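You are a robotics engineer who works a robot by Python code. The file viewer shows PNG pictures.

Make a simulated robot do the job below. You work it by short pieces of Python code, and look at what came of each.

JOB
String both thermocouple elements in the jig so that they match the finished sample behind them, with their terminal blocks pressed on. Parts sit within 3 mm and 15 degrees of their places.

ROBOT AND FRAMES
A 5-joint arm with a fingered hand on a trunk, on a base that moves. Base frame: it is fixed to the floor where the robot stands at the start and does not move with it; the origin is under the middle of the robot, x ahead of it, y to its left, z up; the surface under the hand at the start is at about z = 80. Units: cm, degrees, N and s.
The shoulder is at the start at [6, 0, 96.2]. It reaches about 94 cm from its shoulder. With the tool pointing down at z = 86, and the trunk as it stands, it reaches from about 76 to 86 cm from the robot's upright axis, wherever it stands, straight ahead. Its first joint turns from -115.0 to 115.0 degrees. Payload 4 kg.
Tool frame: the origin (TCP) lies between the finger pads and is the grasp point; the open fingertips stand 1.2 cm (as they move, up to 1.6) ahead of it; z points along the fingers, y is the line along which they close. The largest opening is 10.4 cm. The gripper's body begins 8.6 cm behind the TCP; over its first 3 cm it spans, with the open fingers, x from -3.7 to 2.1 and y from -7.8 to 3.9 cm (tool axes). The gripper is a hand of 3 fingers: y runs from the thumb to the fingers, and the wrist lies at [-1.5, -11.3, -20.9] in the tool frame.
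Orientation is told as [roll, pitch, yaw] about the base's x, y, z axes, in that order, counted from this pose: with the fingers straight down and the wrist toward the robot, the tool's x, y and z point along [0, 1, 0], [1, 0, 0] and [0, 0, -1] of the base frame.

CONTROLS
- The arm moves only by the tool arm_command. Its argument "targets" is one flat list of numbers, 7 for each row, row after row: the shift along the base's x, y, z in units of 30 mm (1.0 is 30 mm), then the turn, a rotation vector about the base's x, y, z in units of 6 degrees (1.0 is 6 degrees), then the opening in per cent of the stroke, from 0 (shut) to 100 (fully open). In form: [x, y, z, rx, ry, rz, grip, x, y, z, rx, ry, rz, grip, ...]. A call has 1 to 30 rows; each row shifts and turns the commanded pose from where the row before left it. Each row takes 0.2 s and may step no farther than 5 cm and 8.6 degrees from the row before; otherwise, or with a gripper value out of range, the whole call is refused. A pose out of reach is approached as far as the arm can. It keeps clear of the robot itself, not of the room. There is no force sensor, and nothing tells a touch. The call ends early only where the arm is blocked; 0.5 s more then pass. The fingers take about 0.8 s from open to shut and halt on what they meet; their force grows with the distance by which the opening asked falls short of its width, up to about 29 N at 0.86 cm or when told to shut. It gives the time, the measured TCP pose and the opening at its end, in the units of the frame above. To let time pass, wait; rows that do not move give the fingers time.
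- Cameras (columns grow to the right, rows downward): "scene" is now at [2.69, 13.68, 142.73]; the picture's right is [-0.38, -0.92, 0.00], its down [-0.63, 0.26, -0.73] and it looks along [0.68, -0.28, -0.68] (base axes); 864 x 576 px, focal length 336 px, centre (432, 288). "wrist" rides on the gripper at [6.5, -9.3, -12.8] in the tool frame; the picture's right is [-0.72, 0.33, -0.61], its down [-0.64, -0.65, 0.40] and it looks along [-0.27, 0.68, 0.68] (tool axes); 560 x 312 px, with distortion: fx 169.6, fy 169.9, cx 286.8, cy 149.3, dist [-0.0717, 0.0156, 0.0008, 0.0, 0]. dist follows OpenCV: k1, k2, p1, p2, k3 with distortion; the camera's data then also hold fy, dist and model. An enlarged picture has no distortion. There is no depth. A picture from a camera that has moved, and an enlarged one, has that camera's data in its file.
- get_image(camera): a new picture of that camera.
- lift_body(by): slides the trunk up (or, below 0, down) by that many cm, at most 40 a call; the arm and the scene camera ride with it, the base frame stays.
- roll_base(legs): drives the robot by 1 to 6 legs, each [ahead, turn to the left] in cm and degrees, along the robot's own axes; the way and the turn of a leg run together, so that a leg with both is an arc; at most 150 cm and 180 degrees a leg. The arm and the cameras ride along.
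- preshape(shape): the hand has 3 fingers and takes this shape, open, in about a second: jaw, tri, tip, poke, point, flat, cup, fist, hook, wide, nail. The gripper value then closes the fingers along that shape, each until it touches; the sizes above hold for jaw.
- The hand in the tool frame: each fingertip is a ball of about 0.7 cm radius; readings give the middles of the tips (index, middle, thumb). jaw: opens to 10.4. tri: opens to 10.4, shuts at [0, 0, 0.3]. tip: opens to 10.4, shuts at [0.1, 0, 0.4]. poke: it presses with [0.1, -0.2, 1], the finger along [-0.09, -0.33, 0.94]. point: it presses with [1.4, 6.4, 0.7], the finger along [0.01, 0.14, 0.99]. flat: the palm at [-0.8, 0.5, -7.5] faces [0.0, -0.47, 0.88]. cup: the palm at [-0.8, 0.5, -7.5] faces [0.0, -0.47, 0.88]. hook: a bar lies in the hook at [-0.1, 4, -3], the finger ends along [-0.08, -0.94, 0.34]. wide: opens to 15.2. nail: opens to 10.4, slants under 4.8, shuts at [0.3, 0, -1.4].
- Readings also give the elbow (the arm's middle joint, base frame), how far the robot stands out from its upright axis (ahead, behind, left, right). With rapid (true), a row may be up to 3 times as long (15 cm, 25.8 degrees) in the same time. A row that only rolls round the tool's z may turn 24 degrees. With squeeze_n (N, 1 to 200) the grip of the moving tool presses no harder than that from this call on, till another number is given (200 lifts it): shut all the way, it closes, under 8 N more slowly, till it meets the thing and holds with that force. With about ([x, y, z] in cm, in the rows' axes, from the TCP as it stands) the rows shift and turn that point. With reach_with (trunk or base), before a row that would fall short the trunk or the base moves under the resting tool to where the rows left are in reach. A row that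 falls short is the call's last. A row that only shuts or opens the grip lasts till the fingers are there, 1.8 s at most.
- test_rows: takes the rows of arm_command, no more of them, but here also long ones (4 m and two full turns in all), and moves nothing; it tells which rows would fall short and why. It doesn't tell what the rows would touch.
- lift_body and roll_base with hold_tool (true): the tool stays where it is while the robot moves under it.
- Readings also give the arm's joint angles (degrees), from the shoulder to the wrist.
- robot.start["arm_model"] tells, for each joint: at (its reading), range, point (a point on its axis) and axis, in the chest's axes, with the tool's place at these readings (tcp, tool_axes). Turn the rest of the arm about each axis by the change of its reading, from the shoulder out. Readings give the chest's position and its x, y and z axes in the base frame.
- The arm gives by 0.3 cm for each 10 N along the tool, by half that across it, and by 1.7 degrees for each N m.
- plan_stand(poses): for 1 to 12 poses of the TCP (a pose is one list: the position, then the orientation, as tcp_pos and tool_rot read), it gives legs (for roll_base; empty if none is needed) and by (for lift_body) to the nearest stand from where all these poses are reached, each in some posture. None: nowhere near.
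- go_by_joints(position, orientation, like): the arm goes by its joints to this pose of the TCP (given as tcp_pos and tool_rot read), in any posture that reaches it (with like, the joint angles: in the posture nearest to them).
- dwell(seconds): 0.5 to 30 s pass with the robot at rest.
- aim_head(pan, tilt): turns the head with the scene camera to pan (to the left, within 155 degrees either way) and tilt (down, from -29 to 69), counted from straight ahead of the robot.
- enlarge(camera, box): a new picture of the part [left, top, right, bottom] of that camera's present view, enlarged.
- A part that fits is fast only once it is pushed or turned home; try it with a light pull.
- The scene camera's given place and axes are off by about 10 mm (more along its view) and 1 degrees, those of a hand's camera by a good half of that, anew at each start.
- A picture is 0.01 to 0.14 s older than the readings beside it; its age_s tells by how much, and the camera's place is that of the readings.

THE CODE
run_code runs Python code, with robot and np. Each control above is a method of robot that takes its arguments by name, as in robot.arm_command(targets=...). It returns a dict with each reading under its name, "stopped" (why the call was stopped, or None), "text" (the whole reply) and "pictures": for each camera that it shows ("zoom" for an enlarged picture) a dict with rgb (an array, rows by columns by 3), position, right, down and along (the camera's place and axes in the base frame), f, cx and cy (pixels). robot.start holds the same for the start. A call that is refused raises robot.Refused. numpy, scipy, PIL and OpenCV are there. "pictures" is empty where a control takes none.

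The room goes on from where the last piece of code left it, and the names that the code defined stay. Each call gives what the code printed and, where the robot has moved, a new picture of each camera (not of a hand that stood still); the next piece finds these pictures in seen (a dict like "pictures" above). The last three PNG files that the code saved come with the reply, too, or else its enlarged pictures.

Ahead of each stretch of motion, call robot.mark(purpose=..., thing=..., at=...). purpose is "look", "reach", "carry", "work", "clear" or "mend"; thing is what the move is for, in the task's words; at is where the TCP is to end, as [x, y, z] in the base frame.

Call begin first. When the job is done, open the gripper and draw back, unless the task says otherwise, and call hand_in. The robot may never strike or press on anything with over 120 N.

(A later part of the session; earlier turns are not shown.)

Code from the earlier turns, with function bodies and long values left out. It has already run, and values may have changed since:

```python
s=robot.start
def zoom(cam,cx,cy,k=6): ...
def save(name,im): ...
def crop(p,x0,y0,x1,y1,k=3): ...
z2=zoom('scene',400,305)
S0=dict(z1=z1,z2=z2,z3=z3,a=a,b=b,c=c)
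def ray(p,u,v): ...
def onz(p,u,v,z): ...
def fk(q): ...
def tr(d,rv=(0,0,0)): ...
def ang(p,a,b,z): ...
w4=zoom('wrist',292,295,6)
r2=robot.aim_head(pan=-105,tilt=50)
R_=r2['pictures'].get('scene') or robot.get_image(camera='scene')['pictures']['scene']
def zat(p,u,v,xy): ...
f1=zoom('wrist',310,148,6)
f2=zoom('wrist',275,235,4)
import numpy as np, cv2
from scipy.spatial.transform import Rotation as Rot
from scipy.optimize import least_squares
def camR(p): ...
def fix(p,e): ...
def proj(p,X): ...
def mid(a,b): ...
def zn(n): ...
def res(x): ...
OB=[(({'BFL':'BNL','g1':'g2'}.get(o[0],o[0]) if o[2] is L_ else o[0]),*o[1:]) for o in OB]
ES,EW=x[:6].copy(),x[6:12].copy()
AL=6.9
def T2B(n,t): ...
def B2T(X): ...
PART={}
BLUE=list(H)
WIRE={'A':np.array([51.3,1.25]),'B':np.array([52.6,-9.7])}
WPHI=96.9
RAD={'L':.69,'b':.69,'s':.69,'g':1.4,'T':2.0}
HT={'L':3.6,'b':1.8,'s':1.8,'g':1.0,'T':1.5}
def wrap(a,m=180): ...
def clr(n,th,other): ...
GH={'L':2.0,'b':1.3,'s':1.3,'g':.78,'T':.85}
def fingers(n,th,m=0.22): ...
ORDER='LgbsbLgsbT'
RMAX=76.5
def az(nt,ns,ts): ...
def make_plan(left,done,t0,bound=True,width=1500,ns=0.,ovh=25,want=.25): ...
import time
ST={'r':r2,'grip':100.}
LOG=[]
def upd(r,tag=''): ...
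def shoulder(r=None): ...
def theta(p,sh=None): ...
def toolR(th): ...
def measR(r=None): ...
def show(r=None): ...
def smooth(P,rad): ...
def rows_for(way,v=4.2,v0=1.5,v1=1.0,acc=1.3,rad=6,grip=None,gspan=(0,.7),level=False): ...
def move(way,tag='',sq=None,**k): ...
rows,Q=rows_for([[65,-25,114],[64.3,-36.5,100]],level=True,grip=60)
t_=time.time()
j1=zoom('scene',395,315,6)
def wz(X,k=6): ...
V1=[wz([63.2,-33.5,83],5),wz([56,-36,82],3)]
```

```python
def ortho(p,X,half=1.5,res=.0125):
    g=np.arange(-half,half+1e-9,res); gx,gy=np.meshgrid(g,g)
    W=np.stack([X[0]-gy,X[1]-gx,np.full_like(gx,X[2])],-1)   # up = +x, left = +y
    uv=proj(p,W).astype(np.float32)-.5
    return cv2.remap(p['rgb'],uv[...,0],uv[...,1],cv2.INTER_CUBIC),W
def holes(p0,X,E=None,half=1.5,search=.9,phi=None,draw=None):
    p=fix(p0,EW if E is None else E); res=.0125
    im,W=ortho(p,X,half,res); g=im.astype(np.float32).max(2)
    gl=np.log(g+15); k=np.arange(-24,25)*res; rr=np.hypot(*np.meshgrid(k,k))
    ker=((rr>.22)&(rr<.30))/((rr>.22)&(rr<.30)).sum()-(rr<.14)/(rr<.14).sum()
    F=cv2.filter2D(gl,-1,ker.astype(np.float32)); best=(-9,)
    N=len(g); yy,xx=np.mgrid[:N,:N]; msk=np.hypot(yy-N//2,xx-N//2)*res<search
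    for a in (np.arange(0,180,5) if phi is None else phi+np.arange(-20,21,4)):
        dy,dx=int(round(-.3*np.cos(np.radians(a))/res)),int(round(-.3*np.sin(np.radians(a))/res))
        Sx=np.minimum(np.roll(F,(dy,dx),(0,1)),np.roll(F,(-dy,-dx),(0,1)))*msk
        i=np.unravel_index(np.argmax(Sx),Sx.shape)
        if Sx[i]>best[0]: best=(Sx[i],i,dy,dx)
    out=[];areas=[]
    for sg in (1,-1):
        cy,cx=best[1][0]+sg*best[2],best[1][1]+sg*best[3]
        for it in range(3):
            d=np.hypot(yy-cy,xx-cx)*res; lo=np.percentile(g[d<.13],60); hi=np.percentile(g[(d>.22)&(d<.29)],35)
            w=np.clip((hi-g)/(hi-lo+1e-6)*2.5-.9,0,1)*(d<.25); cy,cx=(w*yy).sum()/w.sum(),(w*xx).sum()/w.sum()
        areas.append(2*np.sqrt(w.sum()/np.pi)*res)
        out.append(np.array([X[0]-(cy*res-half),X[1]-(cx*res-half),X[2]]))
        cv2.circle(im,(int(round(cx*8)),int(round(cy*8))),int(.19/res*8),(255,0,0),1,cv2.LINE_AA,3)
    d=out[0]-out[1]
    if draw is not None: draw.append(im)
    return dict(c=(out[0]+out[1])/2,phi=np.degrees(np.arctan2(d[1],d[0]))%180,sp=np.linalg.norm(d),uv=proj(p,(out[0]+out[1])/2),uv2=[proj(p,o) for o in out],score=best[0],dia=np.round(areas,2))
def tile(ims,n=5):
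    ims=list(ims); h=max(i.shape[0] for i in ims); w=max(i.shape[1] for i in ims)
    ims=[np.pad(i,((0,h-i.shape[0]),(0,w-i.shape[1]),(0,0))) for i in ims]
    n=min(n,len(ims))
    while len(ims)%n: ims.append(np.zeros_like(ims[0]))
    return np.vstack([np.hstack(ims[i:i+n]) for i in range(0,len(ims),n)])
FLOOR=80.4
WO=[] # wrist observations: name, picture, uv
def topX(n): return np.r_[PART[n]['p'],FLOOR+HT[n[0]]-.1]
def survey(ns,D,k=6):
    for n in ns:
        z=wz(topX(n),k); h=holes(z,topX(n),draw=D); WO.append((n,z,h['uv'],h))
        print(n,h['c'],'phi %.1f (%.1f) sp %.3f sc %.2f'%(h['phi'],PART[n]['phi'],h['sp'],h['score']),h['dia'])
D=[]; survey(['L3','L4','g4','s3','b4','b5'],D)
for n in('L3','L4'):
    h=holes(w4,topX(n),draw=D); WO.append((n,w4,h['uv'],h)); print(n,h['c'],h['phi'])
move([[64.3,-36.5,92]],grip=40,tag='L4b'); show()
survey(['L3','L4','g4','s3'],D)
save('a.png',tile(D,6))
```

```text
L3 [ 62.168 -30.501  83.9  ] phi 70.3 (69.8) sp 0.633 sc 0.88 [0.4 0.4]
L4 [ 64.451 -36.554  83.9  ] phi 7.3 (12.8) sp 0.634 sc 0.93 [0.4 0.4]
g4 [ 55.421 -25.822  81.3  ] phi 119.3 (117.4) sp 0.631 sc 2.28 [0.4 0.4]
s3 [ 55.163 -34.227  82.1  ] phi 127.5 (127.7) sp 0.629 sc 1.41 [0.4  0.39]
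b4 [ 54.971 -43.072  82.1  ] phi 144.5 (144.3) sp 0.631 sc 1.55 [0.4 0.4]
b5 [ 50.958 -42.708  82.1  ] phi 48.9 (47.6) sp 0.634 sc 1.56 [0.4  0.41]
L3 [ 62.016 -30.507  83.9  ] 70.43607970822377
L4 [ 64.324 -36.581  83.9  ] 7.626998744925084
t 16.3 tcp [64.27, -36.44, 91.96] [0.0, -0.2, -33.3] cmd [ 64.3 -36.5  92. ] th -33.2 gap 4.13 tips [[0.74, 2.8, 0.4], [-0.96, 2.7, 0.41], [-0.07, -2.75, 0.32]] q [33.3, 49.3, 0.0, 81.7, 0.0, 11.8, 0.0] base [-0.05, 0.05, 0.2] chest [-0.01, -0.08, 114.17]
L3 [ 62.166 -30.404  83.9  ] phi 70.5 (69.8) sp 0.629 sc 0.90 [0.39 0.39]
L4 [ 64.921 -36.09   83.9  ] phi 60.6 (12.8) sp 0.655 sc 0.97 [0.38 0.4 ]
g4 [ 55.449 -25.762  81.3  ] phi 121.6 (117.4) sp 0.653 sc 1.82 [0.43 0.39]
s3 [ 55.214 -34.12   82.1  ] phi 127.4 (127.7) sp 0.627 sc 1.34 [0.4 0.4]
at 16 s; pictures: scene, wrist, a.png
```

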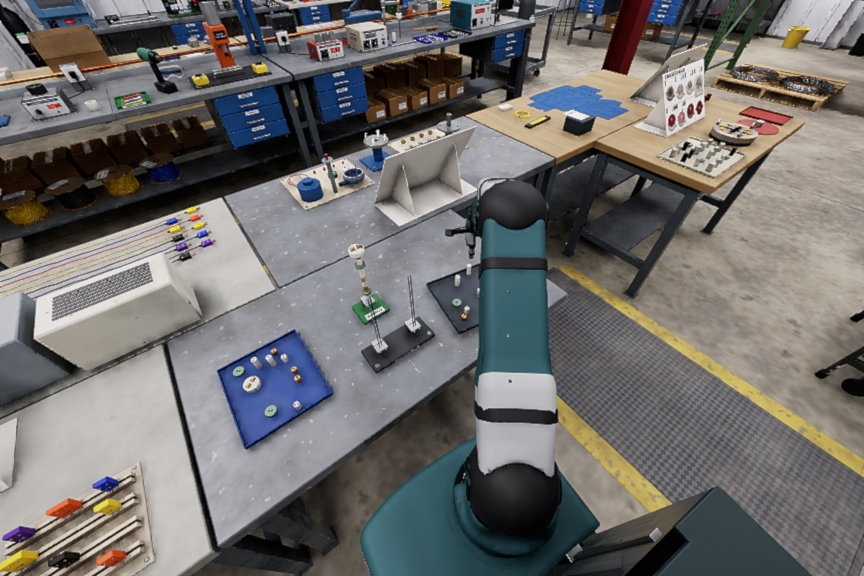

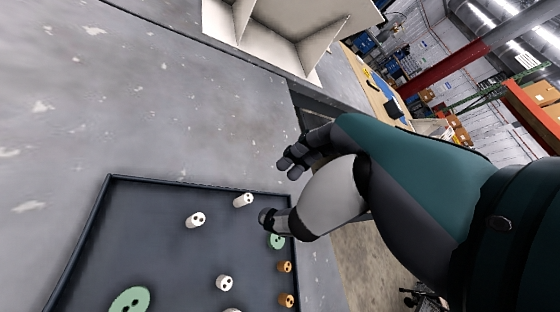

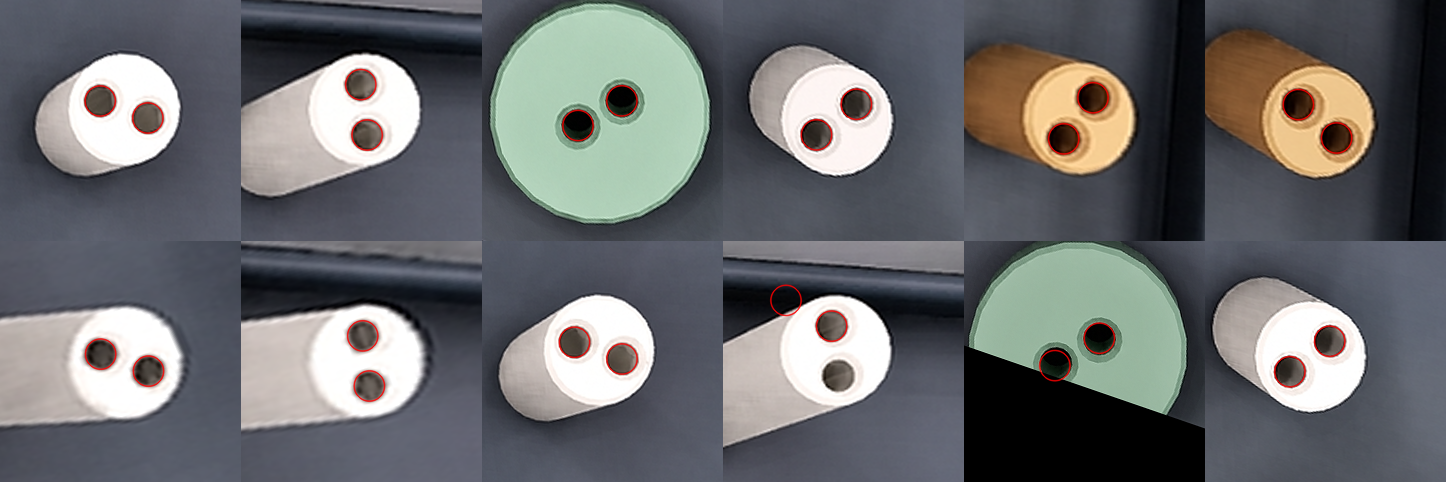

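```python
def holes(p0,X,E=None,half=1.5,search=.9,phi=None,draw=None):
    p=fix(p0,EW if E is None else E) if E is not False else p0; res=.0125
    im,W=ortho(p,X,half,res); g=im.astype(np.float32).max(2)
    gl=np.log(g+15); k=np.arange(-24,25)*res; kx,ky=np.meshgrid(k,k); rr=np.hypot(kx,ky); aa=np.arctan2(ky,kx)
    cen=cv2.filter2D(gl,-1,((rr<.14)/(rr<.14).sum()).astype(np.float32)); Fs=[]
    for a in np.arange(6)*np.pi/3:
        m=(rr>.23)&(rr<.30)&(np.cos(aa-a)>.8); Fs.append(cv2.filter2D(gl,-1,(m/m.sum()).astype(np.float32)))
    F=np.min(Fs,0)-cen; best=(-9,)
    N=len(g); yy,xx=np.mgrid[:N,:N]; msk=np.hypot(yy-N//2,xx-N//2)*res<search
    for a in (np.arange(0,180,5) if phi is None else phi+np.arange(-20,21,4)):
        dy,dx=int(round(-.315*np.cos(np.radians(a))/res)),int(round(-.315*np.sin(np.radians(a))/res))
        Sx=np.where(msk,np.minimum(np.roll(F,(dy,dx),(0,1)),np.roll(F,(-dy,-dx),(0,1))),-8)
        i=np.unravel_index(np.argmax(Sx),Sx.shape)
        if Sx[i]>best[0]: best=(Sx[i],i,dy,dx)
    out=[];areas=[]
    for sg in (1,-1):
        cy,cx=best[1][0]+sg*best[2],best[1][1]+sg*best[3]
        for it in range(3):
            d=np.hypot(yy-cy,xx-cx)*res; lo=np.percentile(g[d<.13],60); hi=np.percentile(g[(d>.22)&(d<.29)],35)
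            w=np.clip((hi-g)/(hi-lo+1e-6)*2.5-.9,0,1)*(d<.25)+1e-9; cy,cx=(w*yy).sum()/w.sum(),(w*xx).sum()/w.sum()
        areas.append(2*np.sqrt(w.sum()/np.pi)*res)
        out.append(np.array([X[0]-(cy*res-half),X[1]-(cx*res-half),X[2]]))
        cv2.circle(im,(int(round(cx*8)),int(round(cy*8))),int(.2/res*8),(255,0,0),1,cv2.LINE_AA,3)
    d=out[0]-out[1]
    if draw is not None: draw.append(im)
    return dict(c=(out[0]+out[1])/2,phi=np.degrees(np.arctan2(d[1],d[0]))%180,sp=np.linalg.norm(d),uv=proj(p,(out[0]+out[1])/2),uv2=[proj(p,o) for o in out],score=best[0],dia=np.round(areas,2))
WO=[(n,z,(h:=holes(z,topX(n)))['uv'],h) for n,z,_,_ in WO]
WO=[w for w in WO if abs(w[3]['sp']-.63)<.015]
for n,z,uv,h in WO: print(n,h['c'],round(h['phi'],1))
seenp={}
for n,z,uv,h in WO:
    if 'rd' in z: seenp[z['rd']['clock']]=z
st0=dict(s['pictures']['wrist']); st0['rd']=s; seenp[0]=st0
for t,z in seenp.items():
    R=measR(z['rd']); print(t,R.T@(z['position']-z['rd']['tcp_pos']),(R.T@camR(z)).T.ravel())
CAMT=np.mean([measR(z['rd']).T@(z['position']-z['rd']['tcp_pos']) for z in seenp.values()],0)
CAMR=Rot.from_matrix([measR(z['rd']).T@camR(z) for z in seenp.values()]).mean().as_matrix()
def toolcam(z,E=None):
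    q=dict(z); q['position']=CAMT.copy(); q['right'],q['down'],q['along']=CAMR.T; return fix(q,EW if E is None else E)
def circ(im,p,X,r,col=(255,0,0),k=1):
    X=np.array(X,float); d=X-p['position']; d/=np.linalg.norm(d); a=np.cross(d,[0,0,1.]); a/=np.linalg.norm(a); b=np.cross(d,a)
    t=np.linspace(0,2*np.pi,48)[:,None]; uv=proj(p,X+r*(np.cos(t)*a+np.sin(t)*b))*k-.5
    cv2.polylines(im,[np.round(uv*8).astype(np.int32)],True,col,1,cv2.LINE_AA,3)
fz=zoom('wrist',285,190,3.2); fz['rd']=LOG[-1][1]; FT=[fz]
im=crop(fz,0,0,560,312,2.5)
for t in fz['rd']['fingertips']: circ(im,toolcam(fz),t,.7,k=2.5)
save('a.png',im)
```

```text
L3 [ 62.168 -30.501  83.9  ] 70.3
L4 [ 64.451 -36.554  83.9  ] 7.3
g4 [ 55.421 -25.822  81.3  ] 119.3
s3 [ 55.163 -34.227  82.1  ] 127.5
b4 [ 54.971 -43.072  82.1  ] 144.5
b5 [ 50.958 -42.708  82.1  ] 48.9
L3 [ 62.016 -30.507  83.9  ] 70.4
L4 [ 64.324 -36.581  83.9  ] 7.6
L3 [ 62.166 -30.404  83.9  ] 70.5
L4 [ 64.449 -36.416  83.9  ] 7.5
s3 [ 55.214 -34.12   82.1  ] 127.4
14.8 [  6.611  -9.238 -12.866] [-0.72   0.324 -0.613 -0.639 -0.655  0.405 -0.271  0.683  0.678]
16.3 [  6.472  -9.136 -12.952] [-0.72   0.325 -0.613 -0.64  -0.653  0.405 -0.269  0.684  0.678]
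0 [  6.575  -9.217 -12.667] [-0.721  0.325 -0.612 -0.64  -0.652  0.407 -0.267  0.685  0.678]
at 16 s; pictures: a.png
```

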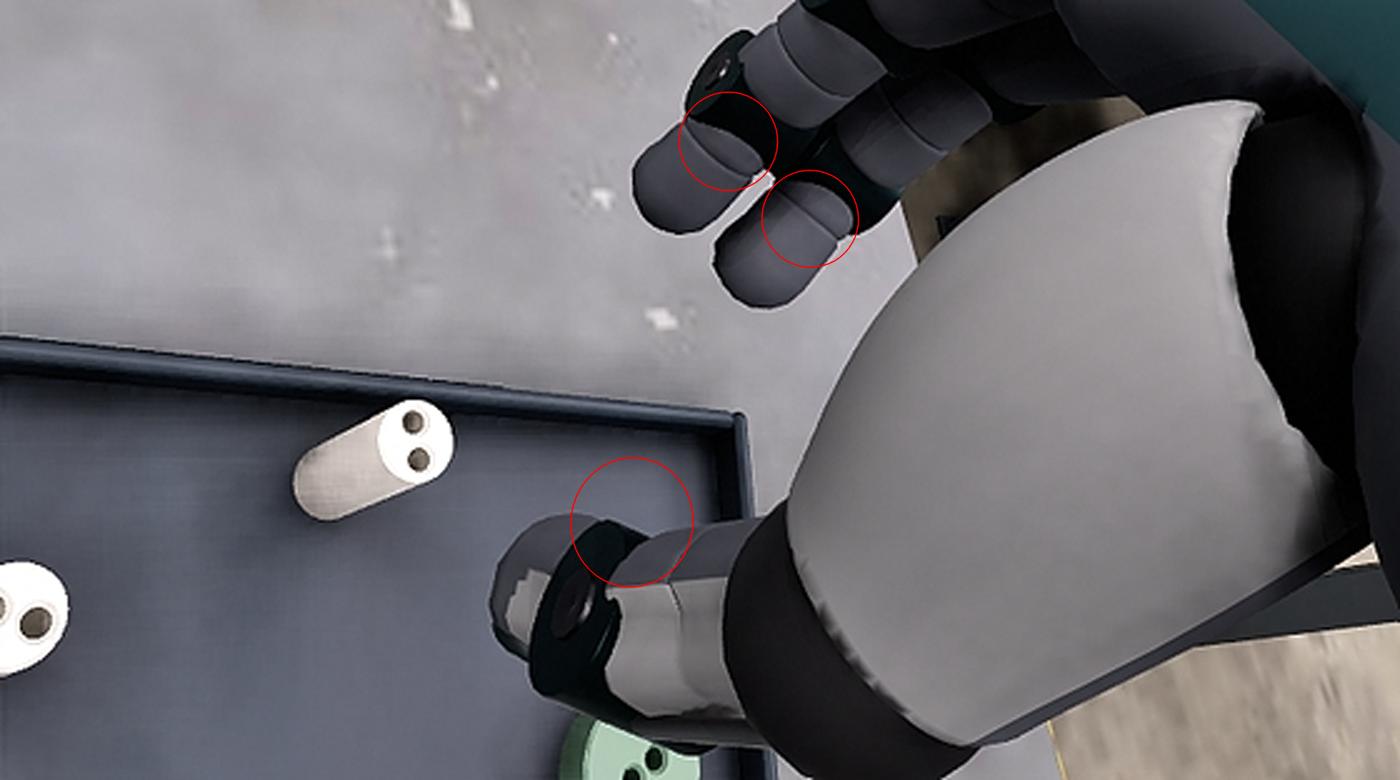

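```python
from scipy.ndimage import map_coordinates
def edge_pts(z,c,r,a0,a1,n=14,w=9,sign=0):
    g=cv2.GaussianBlur(z['rgb'].astype(np.float32).mean(2),(0,0),.8); out=[]
    for a in np.radians(np.linspace(a0,a1,n)):
        t=np.arange(r-w,r+w,.1); xs,ys=c[0]+t*np.cos(a),c[1]+t*np.sin(a)
        d=np.gradient(map_coordinates(g,[ys-.5,xs-.5],order=3)); i=np.argmax(d if sign>0 else np.abs(d)); out.append((xs[i],ys[i]))
    return np.array(out)
for z in (f1,f2): z['rd']=s
TO=[(fz,0,edge_pts(fz,(682/2.5,184/2.5),20,60,220,w=4,sign=1)),(fz,1,edge_pts(fz,(764/2.5,257/2.5),20,50,190,w=4,sign=1)),(fz,2,edge_pts(fz,(556/2.5,585/2.5),27,175,275,w=5)),
    (f1,0,edge_pts(f1,(345/2,313/2),32,85,225,w=5,sign=1)),(f1,1,edge_pts(f1,(460/2,418/2),32,60,200,w=5,sign=1))]
def campose(z,d=None):
    # camera pose of a picture: mean of the given place and the place that follows from the commanded pose
    return z
def tipres(E,dr=0.):
    r=[]
    for z,i,pts in TO:
        p=toolcam(z,E); c=np.array(z['rd']['fingertips'][i])
        e=np.array([np.linalg.norm(np.cross(c-p['position'],ray(p,u,v)[1]))-.7-dr for u,v in pts]); r+=list(e/(.08*np.sqrt(len(pts)/2)))
    return r
SO=[o for o in OB if o[1]=='s']+[o for o in OB if o[1]=='w' and o[0] not in('L3','L4')]+[(n,'w',z,*uv,.4) for n,z,uv,h in WO]
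for n,(u,v) in dict(WAt=(151,366),WBt=(636,107),WAb=(293,955),WBb=(697,709)).items(): SO.append((n,'s',j1,200+u/2,v/2,.7))
SO+=[('WAt','s',z2,300+220.5/2,86.5/2,.7),('WAb','s',z2,300+318/2,909/2,.7)]
names=sorted({o[0] for o in SO}); poses=sorted({tuple(o[2]['position']) for o in SO})
def zn(n): return (103.7 if n[-1]=='t' else 84.) if n[0]=='W' else 80.4 if n[-1]=='b' else 80 if n in('TC','TL') else 81.3 if n[0] in 'KB' else {'g':81.3,'L':83.9,'b':82.1,'s':82.1,'T':82.6}[n[0]]
nP=14+3*len(names); x0=np.zeros(nP+6*len(poses))
for o in SO: i=names.index(o[0]); x0[14+3*i:17+3*i]=onz(o[2],o[3],o[4],zn(o[0]))
def res(x):
    r=list(x[:3]/.8)+list(x[3:6]/.8)+list(x[6:9]/.5)+list(x[9:12]/.5)+[x[12]/.7,x[13]/.05]+tipres(x[6:12],x[13])
    C={}
    for n,cam,p,u,v,sg in SO:
        i=names.index(n); j=nP+6*poses.index(tuple(p['position']))
        if id(p) not in C: C[id(p)]=fix(p,(x[:6] if cam=='s' else x[6:12])+x[j:j+6])
        r+=list((proj(C[id(p)],x[14+3*i:17+3*i])-(u,v))/(sg*1.2))
    X={n:x[14+3*i:17+3*i] for i,n in enumerate(names)}
    for n in names: r.append((X[n][2]-zn(n)-x[12])/(.15 if n[0]!='W' else 1))
    for e in 'AB': r+=list((X['W'+e+'t']-X['W'+e+'b'])[:2]/.1)
    r+=[(X['WAt'][2]-X['WBt'][2])/.02,(X['WAb'][2]-X['WBb'][2])/.02]
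    r+=list((x[nP:].reshape(-1,6)/[.06,.06,.06,.08,.08,.08]).ravel())
    return np.array(r)
sol=least_squares(res,x0); x=sol.x; print(x[:14],sol.cost,len(sol.fun)-len(x)); cov=np.linalg.inv(sol.jac.T@sol.jac); print(np.sqrt(np.diag(cov))[:14])
ES,EW=x[:6].copy(),x[6:12].copy(); PT={n:x[14+3*i:17+3*i].copy() for i,n in enumerate(names)}
for n in ('L3','L4','s3','g4','WAt','WAb','WBt','WBb','TC','TL'): print(n,PT[n])
ims=[]
for z in (fz,f1,f2):
    im=crop(z,0,0,560,312,1.25)
    for t in z['rd']['fingertips']: circ(im,toolcam(z),t,.7,k=1.25)
    for zz,i,pts in TO:
        if zz is z:
            for u,v in pts: cv2.circle(im,(int(u*1.25),int(v*1.25)),1,(0,255,0),-1)
    ims.append(im)
save('a.png',tile(ims,2))
```

```text
[ 0.393 -0.589 -1.531  0.536 -0.706  1.126  0.485 -0.605  0.275 -0.485 -0.159  0.157  0.118  0.024] 19.27090741772851 142
[0.206 0.3   0.139 0.189 0.115 0.095 0.081 0.07  0.232 0.17  0.187 0.134 0.245 0.036]
L3 [ 62.657 -30.992  84.027]
L4 [ 65.004 -37.129  84.004]
s3 [ 55.568 -34.78   82.259]
g4 [ 55.777 -26.256  81.36 ]
WAt [ 51.732   1.024 104.255]
WAb [51.734  1.058 83.976]
WBt [ 52.979  -9.984 104.255]
WBb [52.988 -9.973 83.976]
TC [ 41.075 -58.633  80.111]
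TL [28.244 46.452 80.087]
at 16 s; pictures: a.png
```

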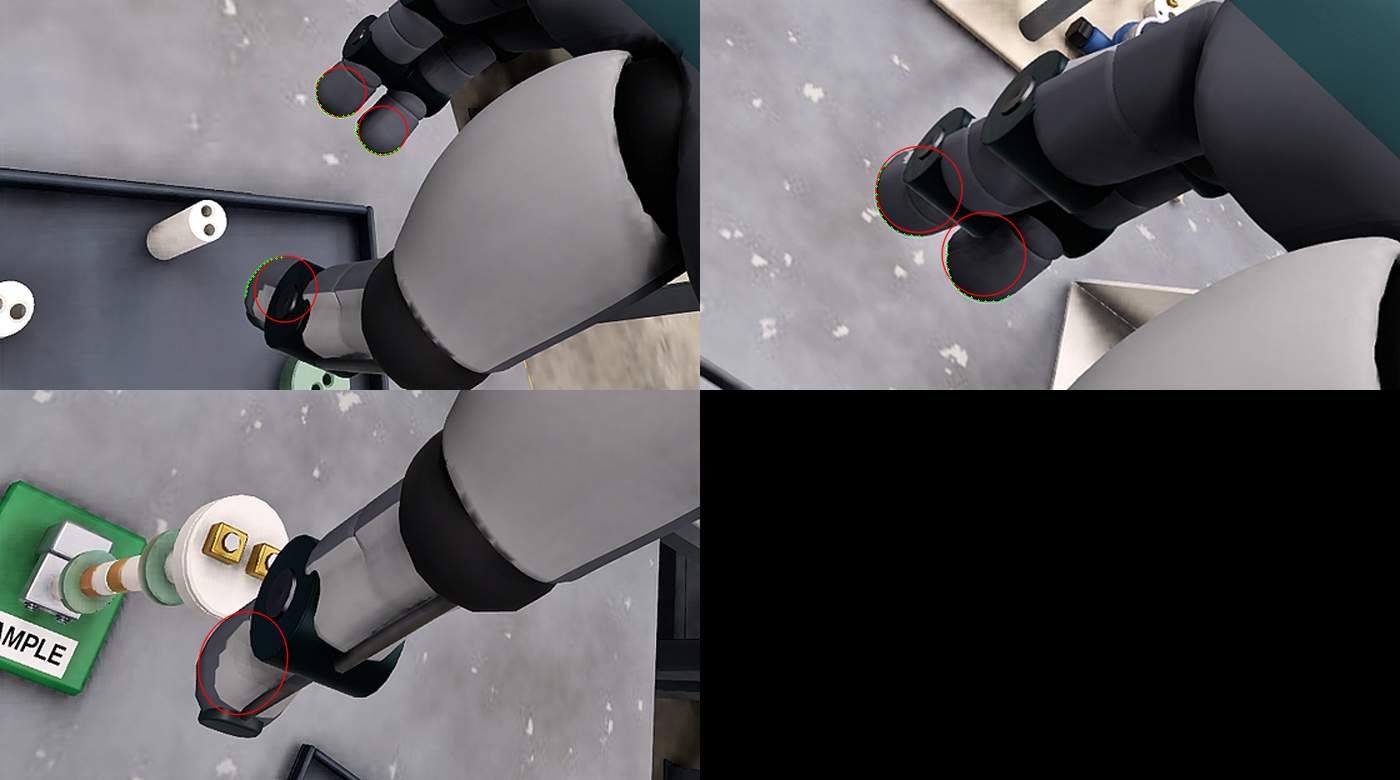

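```python
for n in PART: PART[n]['p']=PT[n][:2].copy()
for n,z,uv,h in WO: PART[n]['phi']=holes(z,topX(n))['phi']
FLOOR=80.5
WIRE={'A':PT['WAt'][:2].copy(),'B':PT['WBt'][:2].copy()}; WZ=104.25
def tcp_for(xy,off,z):
    # TCP place that puts the tool-frame point off (x,y) over xy
    p=np.r_[xy,z]
    for _ in range(3): p=np.r_[np.array(xy)-(toolR(theta(p))@[off[0],off[1],0])[:2],z]
    return p
OFF=(-.07,.15)
move([tcp_for(PART['L4']['p'],OFF,85.7)],grip=23,tag='L4c',v1=.7); show()
D=[]; survey(['L3','L4'],D)
fz=zoom('wrist',280,192,5); fz['rd']=LOG[-1][1]; FT.append(fz)
im=crop(fz,0,0,560,312,2)
for t in fz['rd']['fingertips']: circ(im,toolcam(fz),t,.7,k=2)
save('a.png',im)
sz=zoom('scene',470,260,6); sz['rd']=LOG[-1][1]
im=crop(sz,300,150,560,420,3); q=fix(sz,ES); q['cx']-=300; q['cy']-=150
for t in sz['rd']['fingertips']: circ(im,q,ST['cmd']+toolR(theta(ST['cmd']))@t,.7,k=3)
circ(im,q,topX('L4'),.1,k=3)
save('b.png',im)
```

```text
t 17.6 tcp [64.98, -37.11, 85.75] [0.0, -0.2, -33.3] cmd [ 64.92 -36.99  85.7 ] th -33.4 gap 2.42 tips [[0.79, 1.82, 0.45], [-0.89, 1.85, 0.34], [0.01, -1.8, 0.15]] q [33.4, 57.5, 0.0, 77.8, 0.0, 7.6, 0.0] base [-0.05, 0.05, 0.2] chest [-0.01, -0.08, 114.17]
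L3 [ 62.713 -30.986  84.   ] phi 70.4 (70.7) sp 0.632 sc 0.84 [0.4  0.38]
L4 [ 65.076 -37.14   84.   ] phi 8.2 (7.8) sp 0.647 sc 0.76 [0.41 0.41]
at 18 s; pictures: scene, wrist, a.png, b.png
```

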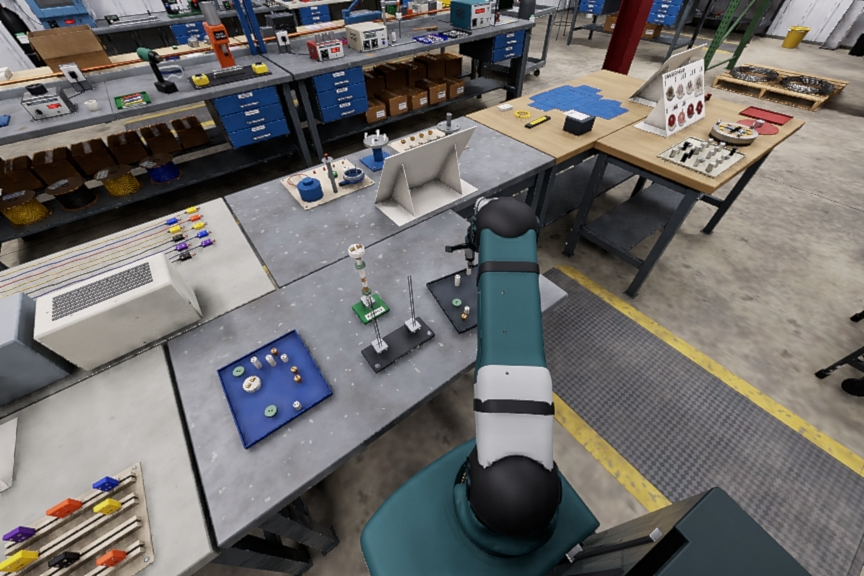

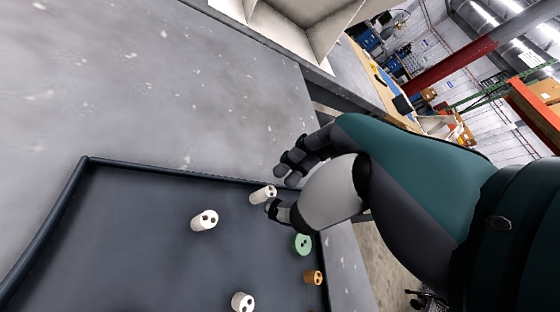

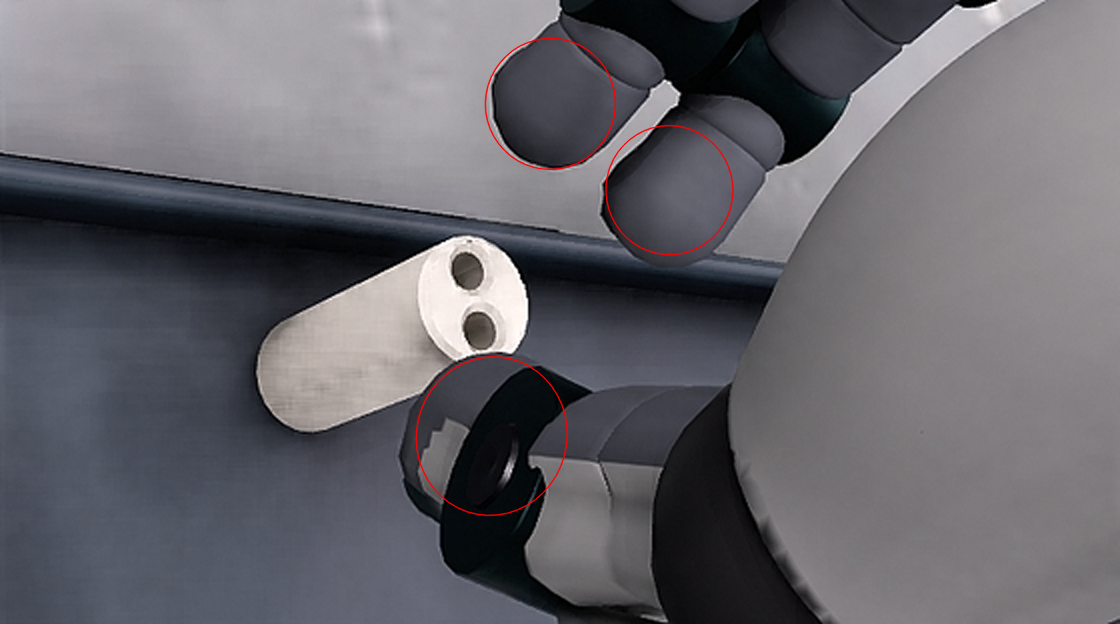

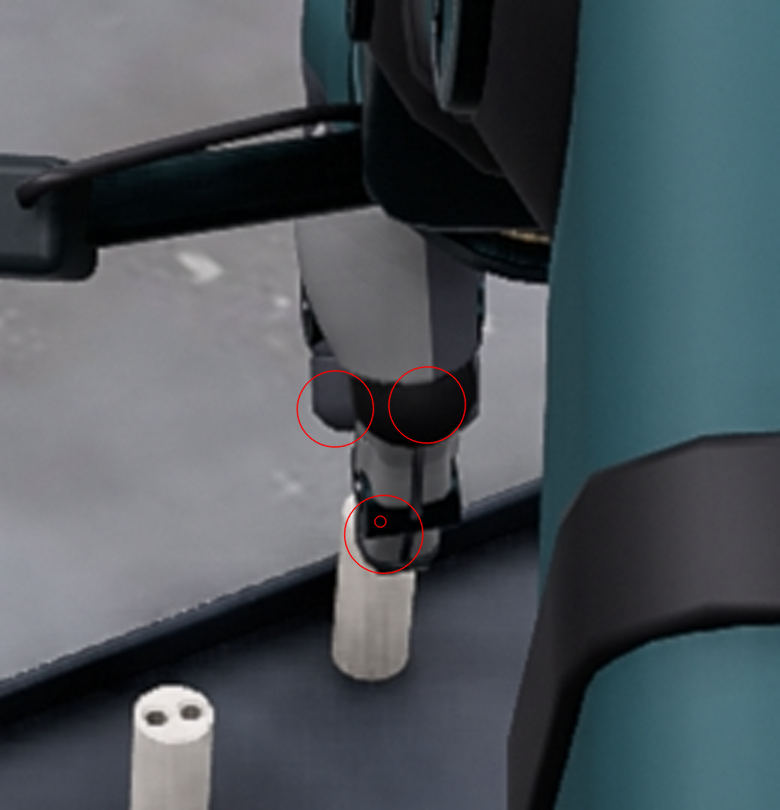

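```python
CAMT=np.array([6.52,-9.26,-12.81])
def tipsm(rd):
    t=np.array(rd['fingertips'],float)
    if rd['shape']=='tri':
        y=(t[0,1]+t[1,1]-2*t[2,1])/4
        t=.25*t+.75*np.array([[.78,y,.41],[-.9,y,.41],[0,-y,.27]])
    return t
TO=TO[:5]+[(fz,0,edge_pts(fz,(556/2,104/2),32,50,220,w=5,sign=1)),(fz,1,edge_pts(fz,(668/2,198/2),33,30,215,w=4)),(fz,2,edge_pts(fz,(490/2,433/2),40,215,250,w=5,n=6))]
def tipres(E,dr=0.):
    r=[]
    for z,i,pts in TO:
        p=toolcam(z,E); c=tipsm(z['rd'])[i]
        e=np.array([np.linalg.norm(np.cross(c-p['position'],ray(p,u,v)[1]))-.7-dr for u,v in pts]); r+=list(e/(.06*np.sqrt(len(pts)/2)))
    return r
SO=[o for o in SO if not(o[1]=='w' and o[5]==.4)]+[(n,'w',z,*uv,.4) for n,z,uv,h in WO]
SO+=[('L3','s',sz,300+173/3,150+715.5/3,.5),('L4b','s',sz,300+371/3,150+653/3,.8)]
HO=[(sz,fz,0,[(312,400),(313,412)]),(sz,fz,2,[(356,530),(438,535),(395,573)])]
poses=sorted({tuple(o[2]['position']) for o in SO}); x0=np.r_[x[:nP],np.zeros(6*len(poses))]
res0=res
def res2(x):
    r=list(res0(x)); X={n:x[14+3*i:17+3*i] for i,n in enumerate(names)}
    r+=list((X['L4']-X['L4b'])[:2]/.02)+list((X['L3']-X['L3b'])[:2]/.02)
    for ps,pw,i,pts in HO:
        j=nP+6*poses.index(tuple(ps['position'])); cs=fix(ps,x[:6]+x[j:j+6])
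        j=nP+6*poses.index(tuple(pw['position'])); cw=fix(pw,x[j:j+6]); Rh=camR(cw)@CAMR.T; ph=cw['position']-Rh@CAMT
        c=ph+Rh@tipsm(pw['rd'])[i]
        r+=[(np.linalg.norm(np.cross(c-cs['position'],ray(cs,300+u/3,150+v/3)[1]))-.72)/.07 for u,v in pts]
    return np.array(r)
sol=least_squares(res2,x0); x=sol.x; print(x[:14],sol.cost,len(sol.fun)-len(x)); cov=np.linalg.inv(sol.jac.T@sol.jac); print(np.sqrt(np.diag(cov))[:14]); print(sol.fun[-9:])
ES,EW=x[:6].copy(),x[6:12].copy(); PT={n:x[14+3*i:17+3*i].copy() for i,n in enumerate(names)}
for n in ('L3','L4','L4b','s3','g4','WAt','WAb','WBt','WBb','TC','TL'): print(n,PT[n])
j=nP+6*poses.index(tuple(fz['position'])); cw=fix(fz,x[j:j+6]); Rh=camR(cw)@CAMR.T; ph=cw['position']-Rh@CAMT
print('hand',ph,'bead in tool',Rh.T@(PT['L4']-ph))
tc=toolcam(fz)
for nm,(u,v),xx in (('idx DIP',(296,150),.78),('th IP',(283,216),0)): pass
o,d=ray(tc,492/2,466/2); print('thumb joint',o+d*(1.0-o[0])/d[0])
f0=FT[0]; o,d=ray(toolcam(f0),718/2.5,72/2.5); print('index DIP',o+d*(1.6-o[0])/d[0],f0['rd']['fingertips'])
```

```text
[ 0.379 -0.65  -1.574  0.516 -0.765  1.057  0.486 -0.695  0.192 -0.451 -0.236  0.091  0.231  0.033] 25.18871201111918 193
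[0.197 0.267 0.104 0.165 0.105 0.079 0.058 0.048 0.115 0.133 0.155 0.117 0.132 0.022]
[ 0.07   0.058  0.061  0.076 -0.455 -0.184  0.31   0.156  0.653]
L3 [ 62.71  -30.88   84.193]
L4 [ 65.064 -37.002  84.151]
L4b [ 65.063 -37.003  80.605]
s3 [ 55.635 -34.69   82.364]
g4 [ 55.827 -26.167  81.468]
WAt [ 51.71    1.112 104.371]
WAb [51.711  1.144 84.108]
WBt [ 52.972  -9.884 104.37 ]
WBb [52.979 -9.873 84.109]
TC [ 41.174 -58.541  80.224]
TL [28.182 46.467 80.2  ]
hand [ 64.957 -37.119  85.783] bead in tool [0.158 0.02  1.632]
thumb joint [ 1.    -3.127 -2.044]
index DIP [ 1.6    3.582 -0.976] [[0.74, 2.8, 0.4], [-0.96, 2.7, 0.41], [-0.07, -2.75, 0.32]]
at 18 s; pictures: none, as the robot has not moved
```

```python
FLOOR=80.65; WZ=104.37
for n in PART: PART[n]['p']=PT[n][:2].copy()
WIRE={'A':PT['WAt'][:2].copy(),'B':PT['WBt'][:2].copy()}
def grip(g,sq=None,tag='grip',n=1):
    kw={} if sq is None else dict(squeeze_n=sq)
    r=upd(robot.arm_command(targets=[0,0,0,0,0,0,float(g)]*n,**kw),tag); ST['grip']=float(g); return r
def tz(X,k=6):
    # wrist enlargement round a point given in the tool frame
    p=toolcam(s['pictures']['wrist']); u,v=proj(p,X); z=zoom('wrist',u,v,k); z['rd']=LOG[-1][1]; z['tcmd']=ST['cmd'].copy(); return z
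def ring(im,p,c,r,col=(255,0,0),k=1):
    t=np.linspace(0,2*np.pi,48); uv=proj(p,np.array(c)+r*np.c_[np.cos(t),np.sin(t),0*t])*k-.5
    cv2.polylines(im,[np.round(uv*8).astype(np.int32)],True,col,1,cv2.LINE_AA,3)
R=toolR(theta(ST['cmd'])); tgt=ST['cmd']+R@[.2,-.13,0]
move([tgt+[0,0,-.8],tgt+[0,0,-2.55]],v=1.2,v0=.8,v1=.6,rad=.5,tag='L4d'); show()
g0=tz([0,0,.5]); 
grip(0,sq=5); show()
g1=tz([0,0,.5])
ims=[]
for z in (g0,g1):
    im=crop(z,100,0,460,312,2); q=toolcam(z); q['cx']-=100
    zf=z['tcmd'][2]+.08-FLOOR
    ring(im,q,(-.05,.15,zf),.69,k=2); ring(im,q,(-.05,.15,zf-3.6),.69,k=2); ims.append(im)
save('a.png',tile(ims,2))
```

```text
t 18.5 tcp [64.95, -36.74, 83.2] [0.1, -0.2, -33.3] cmd [ 64.92 -36.75  83.15] th -33.1 gap 2.35 tips [[0.95, 1.83, 0.42], [-0.89, 1.94, 0.45], [-0.03, -1.9, 0.35]] q [33.2, 60.3, 0.0, 77.1, 0.0, 5.4, 0.1] base [-0.05, 0.05, 0.2] chest [-0.02, -0.08, 114.17]
t 20.0 tcp [64.95, -36.73, 83.2] [0.1, -0.2, -33.3] cmd [ 64.92 -36.75  83.15] th -33.1 gap 0.75 tips [[0.77, 1.11, 0.35], [-0.85, 0.99, 0.42], [0.01, -1.08, 0.29]] q [33.2, 60.3, 0.0, 77.1, 0.0, 5.4, 0.1] base [-0.05, 0.05, 0.2] chest [-0.01, -0.09, 114.17]
at 20 s; pictures: scene, wrist, a.png
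```

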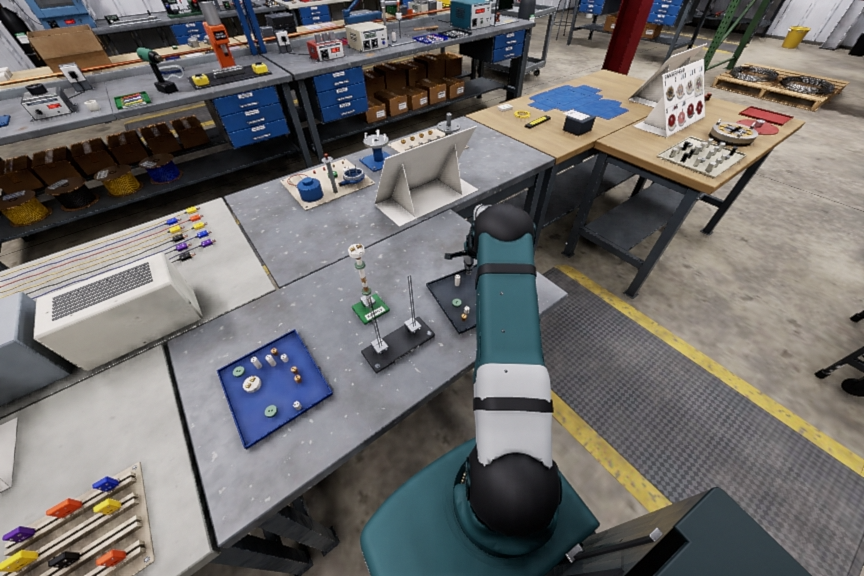

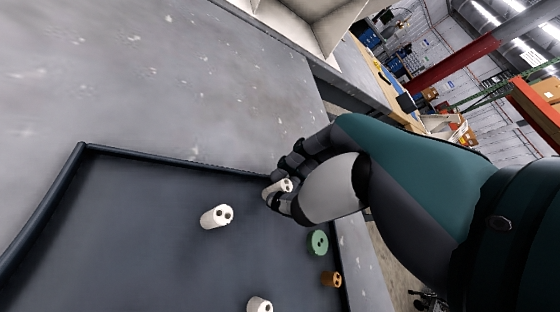

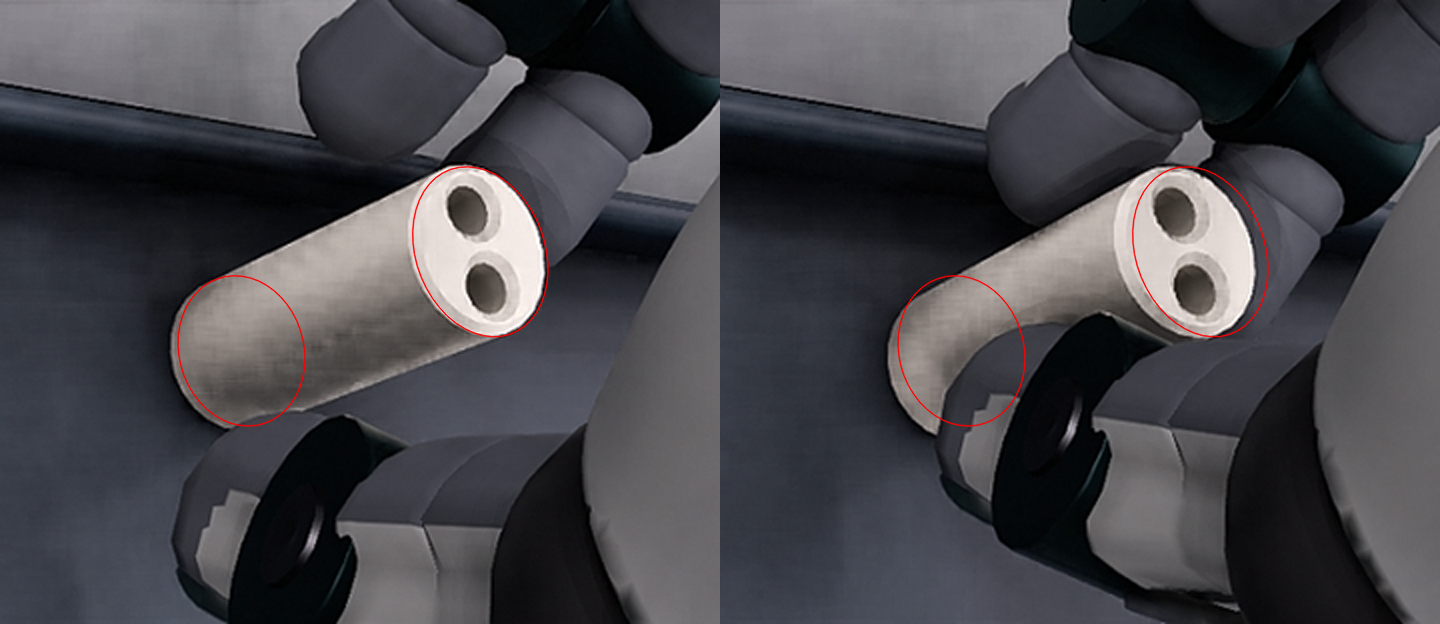

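```python
def cyl_fit(z,r,h,b0,top_uv=None,tilt0=(0,0),w=7,draw=None,fit_h=False,zsig=.02,tsig=3,arcs=None,occ=True,hole_d=.1):
    # cylinder in the tool frame (z down): bottom centre b, top = b + h*axis; uses bottom arc, both flanks and the bores
    p=toolcam(z); g=cv2.GaussianBlur(z['rgb'].astype(np.float32),(0,0),.9)
    def parts(x):
        ax=np.array([np.radians(x[3]),np.radians(x[4]),-1.]); ax/=np.linalg.norm(ax)
        e1=p['position']-x[:3]; e1-=ax*(e1@ax); D=np.linalg.norm(e1); e1/=D; return ax,e1,np.cross(ax,e1),np.arccos(r/D)
    def model(x):
        ax,e1,e2,a0=parts(x); P=[];T=[]
        for a in np.linspace(-a0*.95,a0*.95,25): P.append(x[:3]+ax*.05+r*(np.cos(a)*e1+np.sin(a)*e2)); T.append(-np.sin(a)*e1+np.cos(a)*e2)
        for a in (-a0,a0):
            for u in np.linspace(.15,h-.15,max(4,int(h*4))): P.append(x[:3]+ax*u+r*(np.cos(a)*e1+np.sin(a)*e2)); T.append(ax)
        return np.array(P),np.array(T)
    x=np.r_[b0,tilt0,h].astype(float); tips=tipsm(z['rd'])
    for it,ww in enumerate((w,w*.6,3)):
        P,T=model(x); uv=proj(p,P); t=proj(p,P+.01*T)-uv; t/=np.linalg.norm(t,axis=1)[:,None]; N=np.c_[t[:,1],-t[:,0]]
        ok=np.ones(len(P),bool)
        if occ:
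            dd=P-p['position']; L=np.linalg.norm(dd,axis=1); dd/=L[:,None]
            for c,rr in ((tips[2]+[0,0,.1],.95),(tips[2]+[0,-.6,-1],1.05),(tips[2]+[0,-1.3,-2.2],1.35),(tips[2]+[0,-1.9,-3.8],1.3),(tips[0],.8)):
                v=c-p['position']; ok&=~((np.linalg.norm(np.cross(dd,v),axis=1)<rr)&(dd@v<L))
        ss=np.arange(-ww,ww+.01,.1); Q=uv[:,None]+ss[None,:,None]*N[:,None]
        pr=np.stack([map_coordinates(g[...,c],[Q[...,1]-.5,Q[...,0]-.5],order=3,mode='nearest') for c in range(3)],-1)
        G=np.linalg.norm(np.gradient(pr,axis=1),axis=2)*10; i=G.argmax(1); m=G.max(1); E=Q[np.arange(len(P)),i]; ok&=(m>6)&(i>0)&(i<len(ss)-1)
        def f(y):
            nonlocal h
            if fit_h: h=y[5]
            P2,_=model(y) if len(model(y)[0])==len(P) else (P,None); e=((proj(p,P2)-E)*N).sum(1)[ok]/1.2
            o=list(e)+[(y[2]-b0[2])/zsig,(y[3]-tilt0[0])/tsig,(y[4]-tilt0[1])/tsig,(y[5]-h0_)/(1 if fit_h else .001)]
            if top_uv is not None: o+=list((proj(p,y[:3]+parts(y)[0]*(y[5]-hole_d))-top_uv)/.3)
            return o
        h0_=x[5]; so=least_squares(f,x,loss='soft_l1'); x=so.x
    if draw is not None:
        im=crop(z,0,0,560,312,2); ax,e1,e2,a0=parts(x); t=np.linspace(0,2*np.pi,48)[:,None]
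        for u in (0.05,x[5]-.05): cv2.polylines(im,[np.round((proj(p,x[:3]+ax*u+r*(np.cos(t)*e1+np.sin(t)*e2))*2-.5)*8).astype(np.int32)],True,(255,0,0),1,cv2.LINE_AA,3)
        for e in E[ok]: cv2.circle(im,(int(e[0]*2),int(e[1]*2)),1,(0,255,0),-1)
        draw.append(im)
    return x,int(ok.sum()),float(np.sqrt(np.mean(so.fun[:ok.sum()]**2))*1.2)
def tool_holes(z,c,phi=None,draw=None,search=.6):
    # bores seen in the tool frame; phi = angle from the tool's y toward its x (as world angles count)
    p=toolcam(z); M=toolR(0); q=dict(p)
    for k in('position','right','down','along'): q[k]=M@p[k]
    h=holes(q,M@np.array(c,float),E=False,phi=phi,draw=draw,search=search); h['c']=M@h['c']; return h
zb=83.2-FLOOR; D=[]
for z in (g0,g1):
    h=tool_holes(z,(0,.1,zb-3.5)); print(h['c'],h['phi'],h['sp'],cyl_fit(z,.7,3.6,(0,.1,zb),h['uv'],draw=D))
h=tool_holes(g0,(0,.1,zb-3.5)); print('free h',cyl_fit(g0,.7,3.6,(0,.1,zb),h['uv'],fit_h=True,tsig=.01))
robot.mark(purpose='carry',thing='long white bead',at=[53,-9.9,108])
c=ST['cmd'].copy(); sh=shoulder()
up=sh+72*(c-sh)/np.linalg.norm((c-sh)[:2]); up[2]=112
move([c+[0,0,8],up],v0=.8,tag='L4up'); show()
g2=tz([0,0,.5]); h=tool_holes(g2,(0,.1,zb-3.5)); print(h['c'],h['phi'],h['sp'],cyl_fit(g2,.7,3.6,(0,.1,zb),h['uv'],draw=D))
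save('a.png',tile([d[80:520,200:900] for d in D],2))
robot.mark(purpose='look',thing='outline of the base next to the bench',at=list(up))
upd(robot.aim_head(pan=60,tilt=69))
```

```text
[-0.038  0.175 -0.95 ] 41.47178903248572 0.6367082489436149 (array([ 0.023,  0.024,  2.554, -1.08 ,  2.562,  3.6  ]), 40, 0.24743313640105266)
[ 0.06   0.093 -0.95 ] 42.99042920149838 0.6367032016793905 (array([-0.008, -0.066,  2.551,  1.049,  2.656,  3.6  ]), 32, 0.1834611595940351)
free h (array([0.023, 0.069, 2.562, 0.001, 0.001, 3.743]), 40, 0.7859217367772292)
t 22.5 tcp [67.17, -38.05, 111.98] [0.1, -0.2, -33.3] cmd [ 67.12 -38.12 112.  ] th -33.0 gap 0.9 tips [[0.95, 1.16, 0.36], [-0.85, 0.99, 0.42], [0.04, -0.99, 0.24]] q [33.2, 41.5, 0.0, 61.3, 0.0, 40.0, 0.2] base [-0.05, 0.05, 0.2] chest [-0.01, -0.09, 114.17]
[ 0.031  0.181 -0.95 ] 44.6794999453649 0.636104771184748 (array([ 0.028, -0.12 ,  2.55 , -0.079,  5.091,  3.6  ]), 32, 0.24150575074908673)
at 25 s; pictures: scene, wrist, a.png
```

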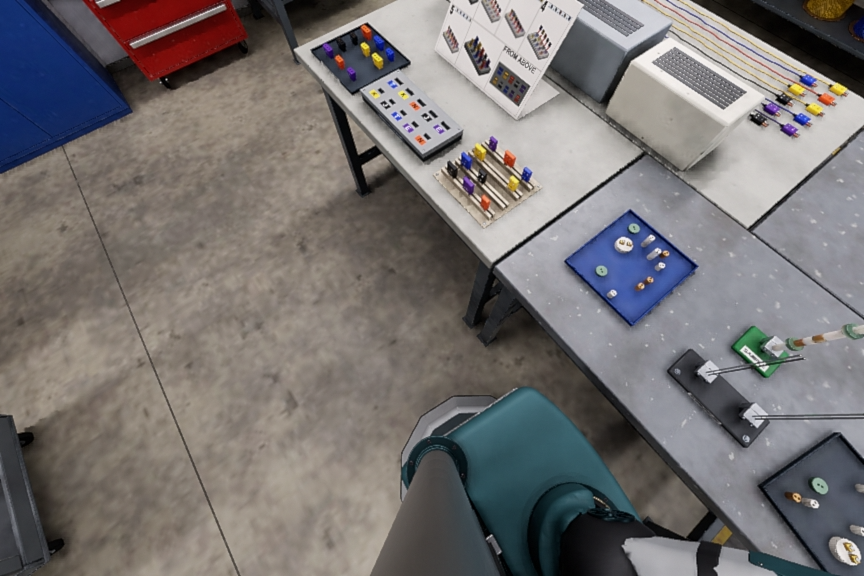

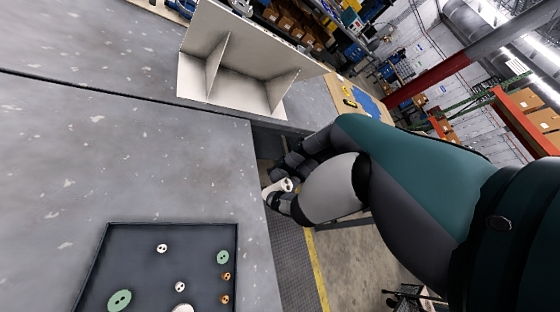

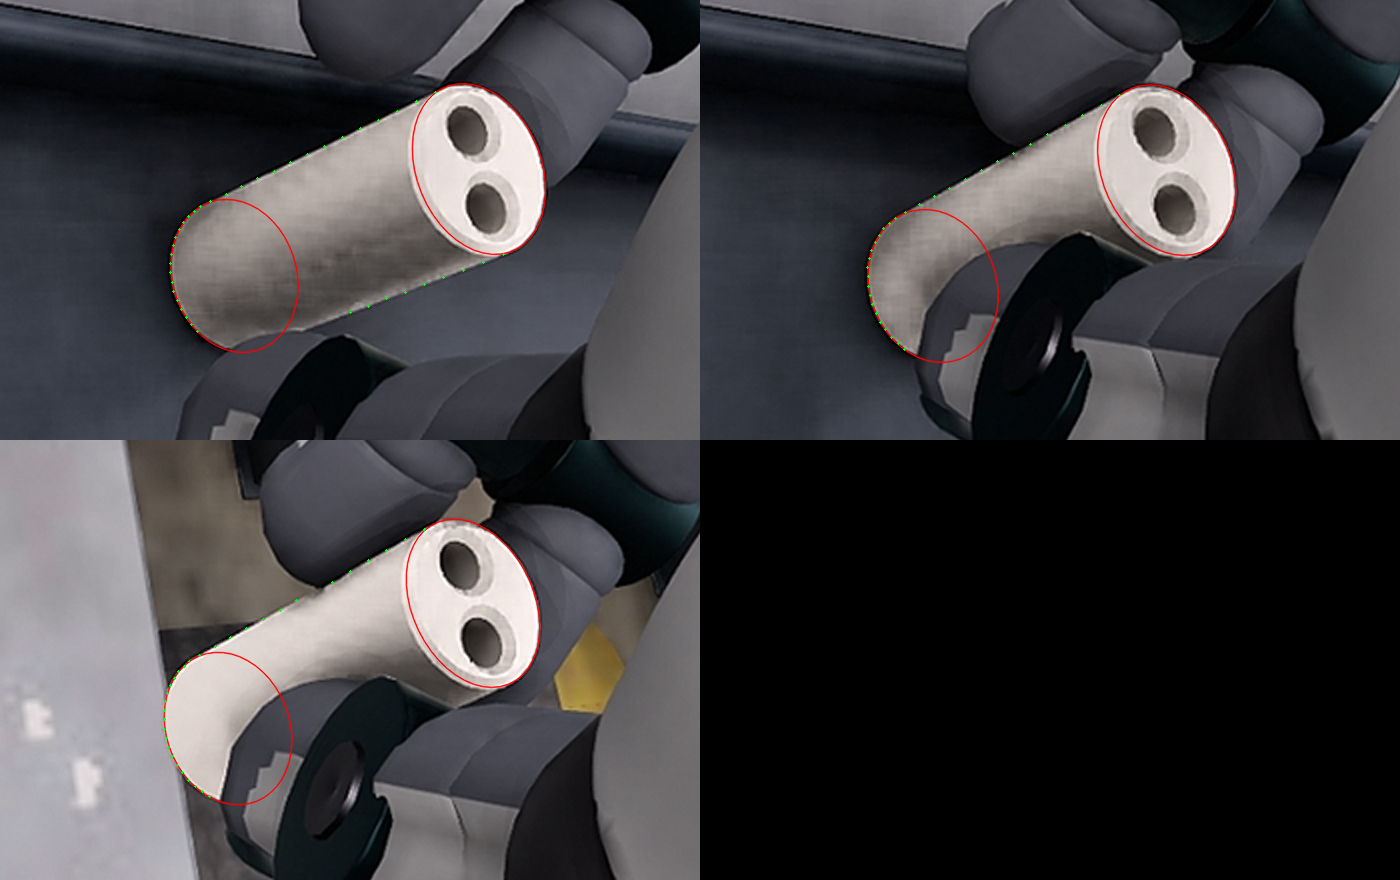

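```python
pz=fix(seen['scene'],ES)
for z in (5,15,25): print(z,[onz(pz,u,v,z)[:2].round(0).tolist() for u,v in ((402,498),(402,455),(420,420),(455,396),(495,397))])
print('chest',[onz(pz,u,v,100)[:2].round(0).tolist() for u,v in ((520,388),(560,410),(600,455),(635,510))])
print('legs',[B2T(onz(pz,u,v,0)).round(1) for u,v in ((463,320),(471,327),(478,337),(487,345),(495,338))])
Rf=fix(R_,ES); print('right leg',[B2T(onz(Rf,u,v,0)).round(1) for u,v in ((278,420),(278,434),(264,438))],'corner',B2T(PT['TC']),B2T(PT['TL']))
k1=zoom('scene',470,400,4); k2=zoom('scene',760,390,6); S0['k2']=k2; S0['k3']=zoom('scene',800,395,6); S0['k4']=zoom('scene',635,265,6)
save('a.png',k1['rgb']); save('b.png',S0['k3']['rgb'])
```

```text
5 [[-30.0, 6.0], [-22.0, 20.0], [-9.0, 27.0], [9.0, 28.0], [24.0, 19.0]]
15 [[-28.0, 7.0], [-21.0, 20.0], [-9.0, 27.0], [8.0, 28.0], [22.0, 19.0]]
25 [[-26.0, 8.0], [-20.0, 20.0], [-8.0, 27.0], [7.0, 27.0], [20.0, 19.0]]
chest [[12.0, 20.0], [15.0, 14.0], [17.0, 6.0], [16.0, -3.0]]
legs [array([38.2, 52. ]), array([39. , 46.9]), array([38.5, 41. ]), array([39.3, 35.5]), array([44.5, 35.7])]
right leg [array([ 37.3, -61.7]), array([ 37.9, -55.7]), array([ 43.4, -56.3])] corner [ 33.843 -63.064] [33.56  42.745]
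at 25 s; pictures: a.png, b.png
```

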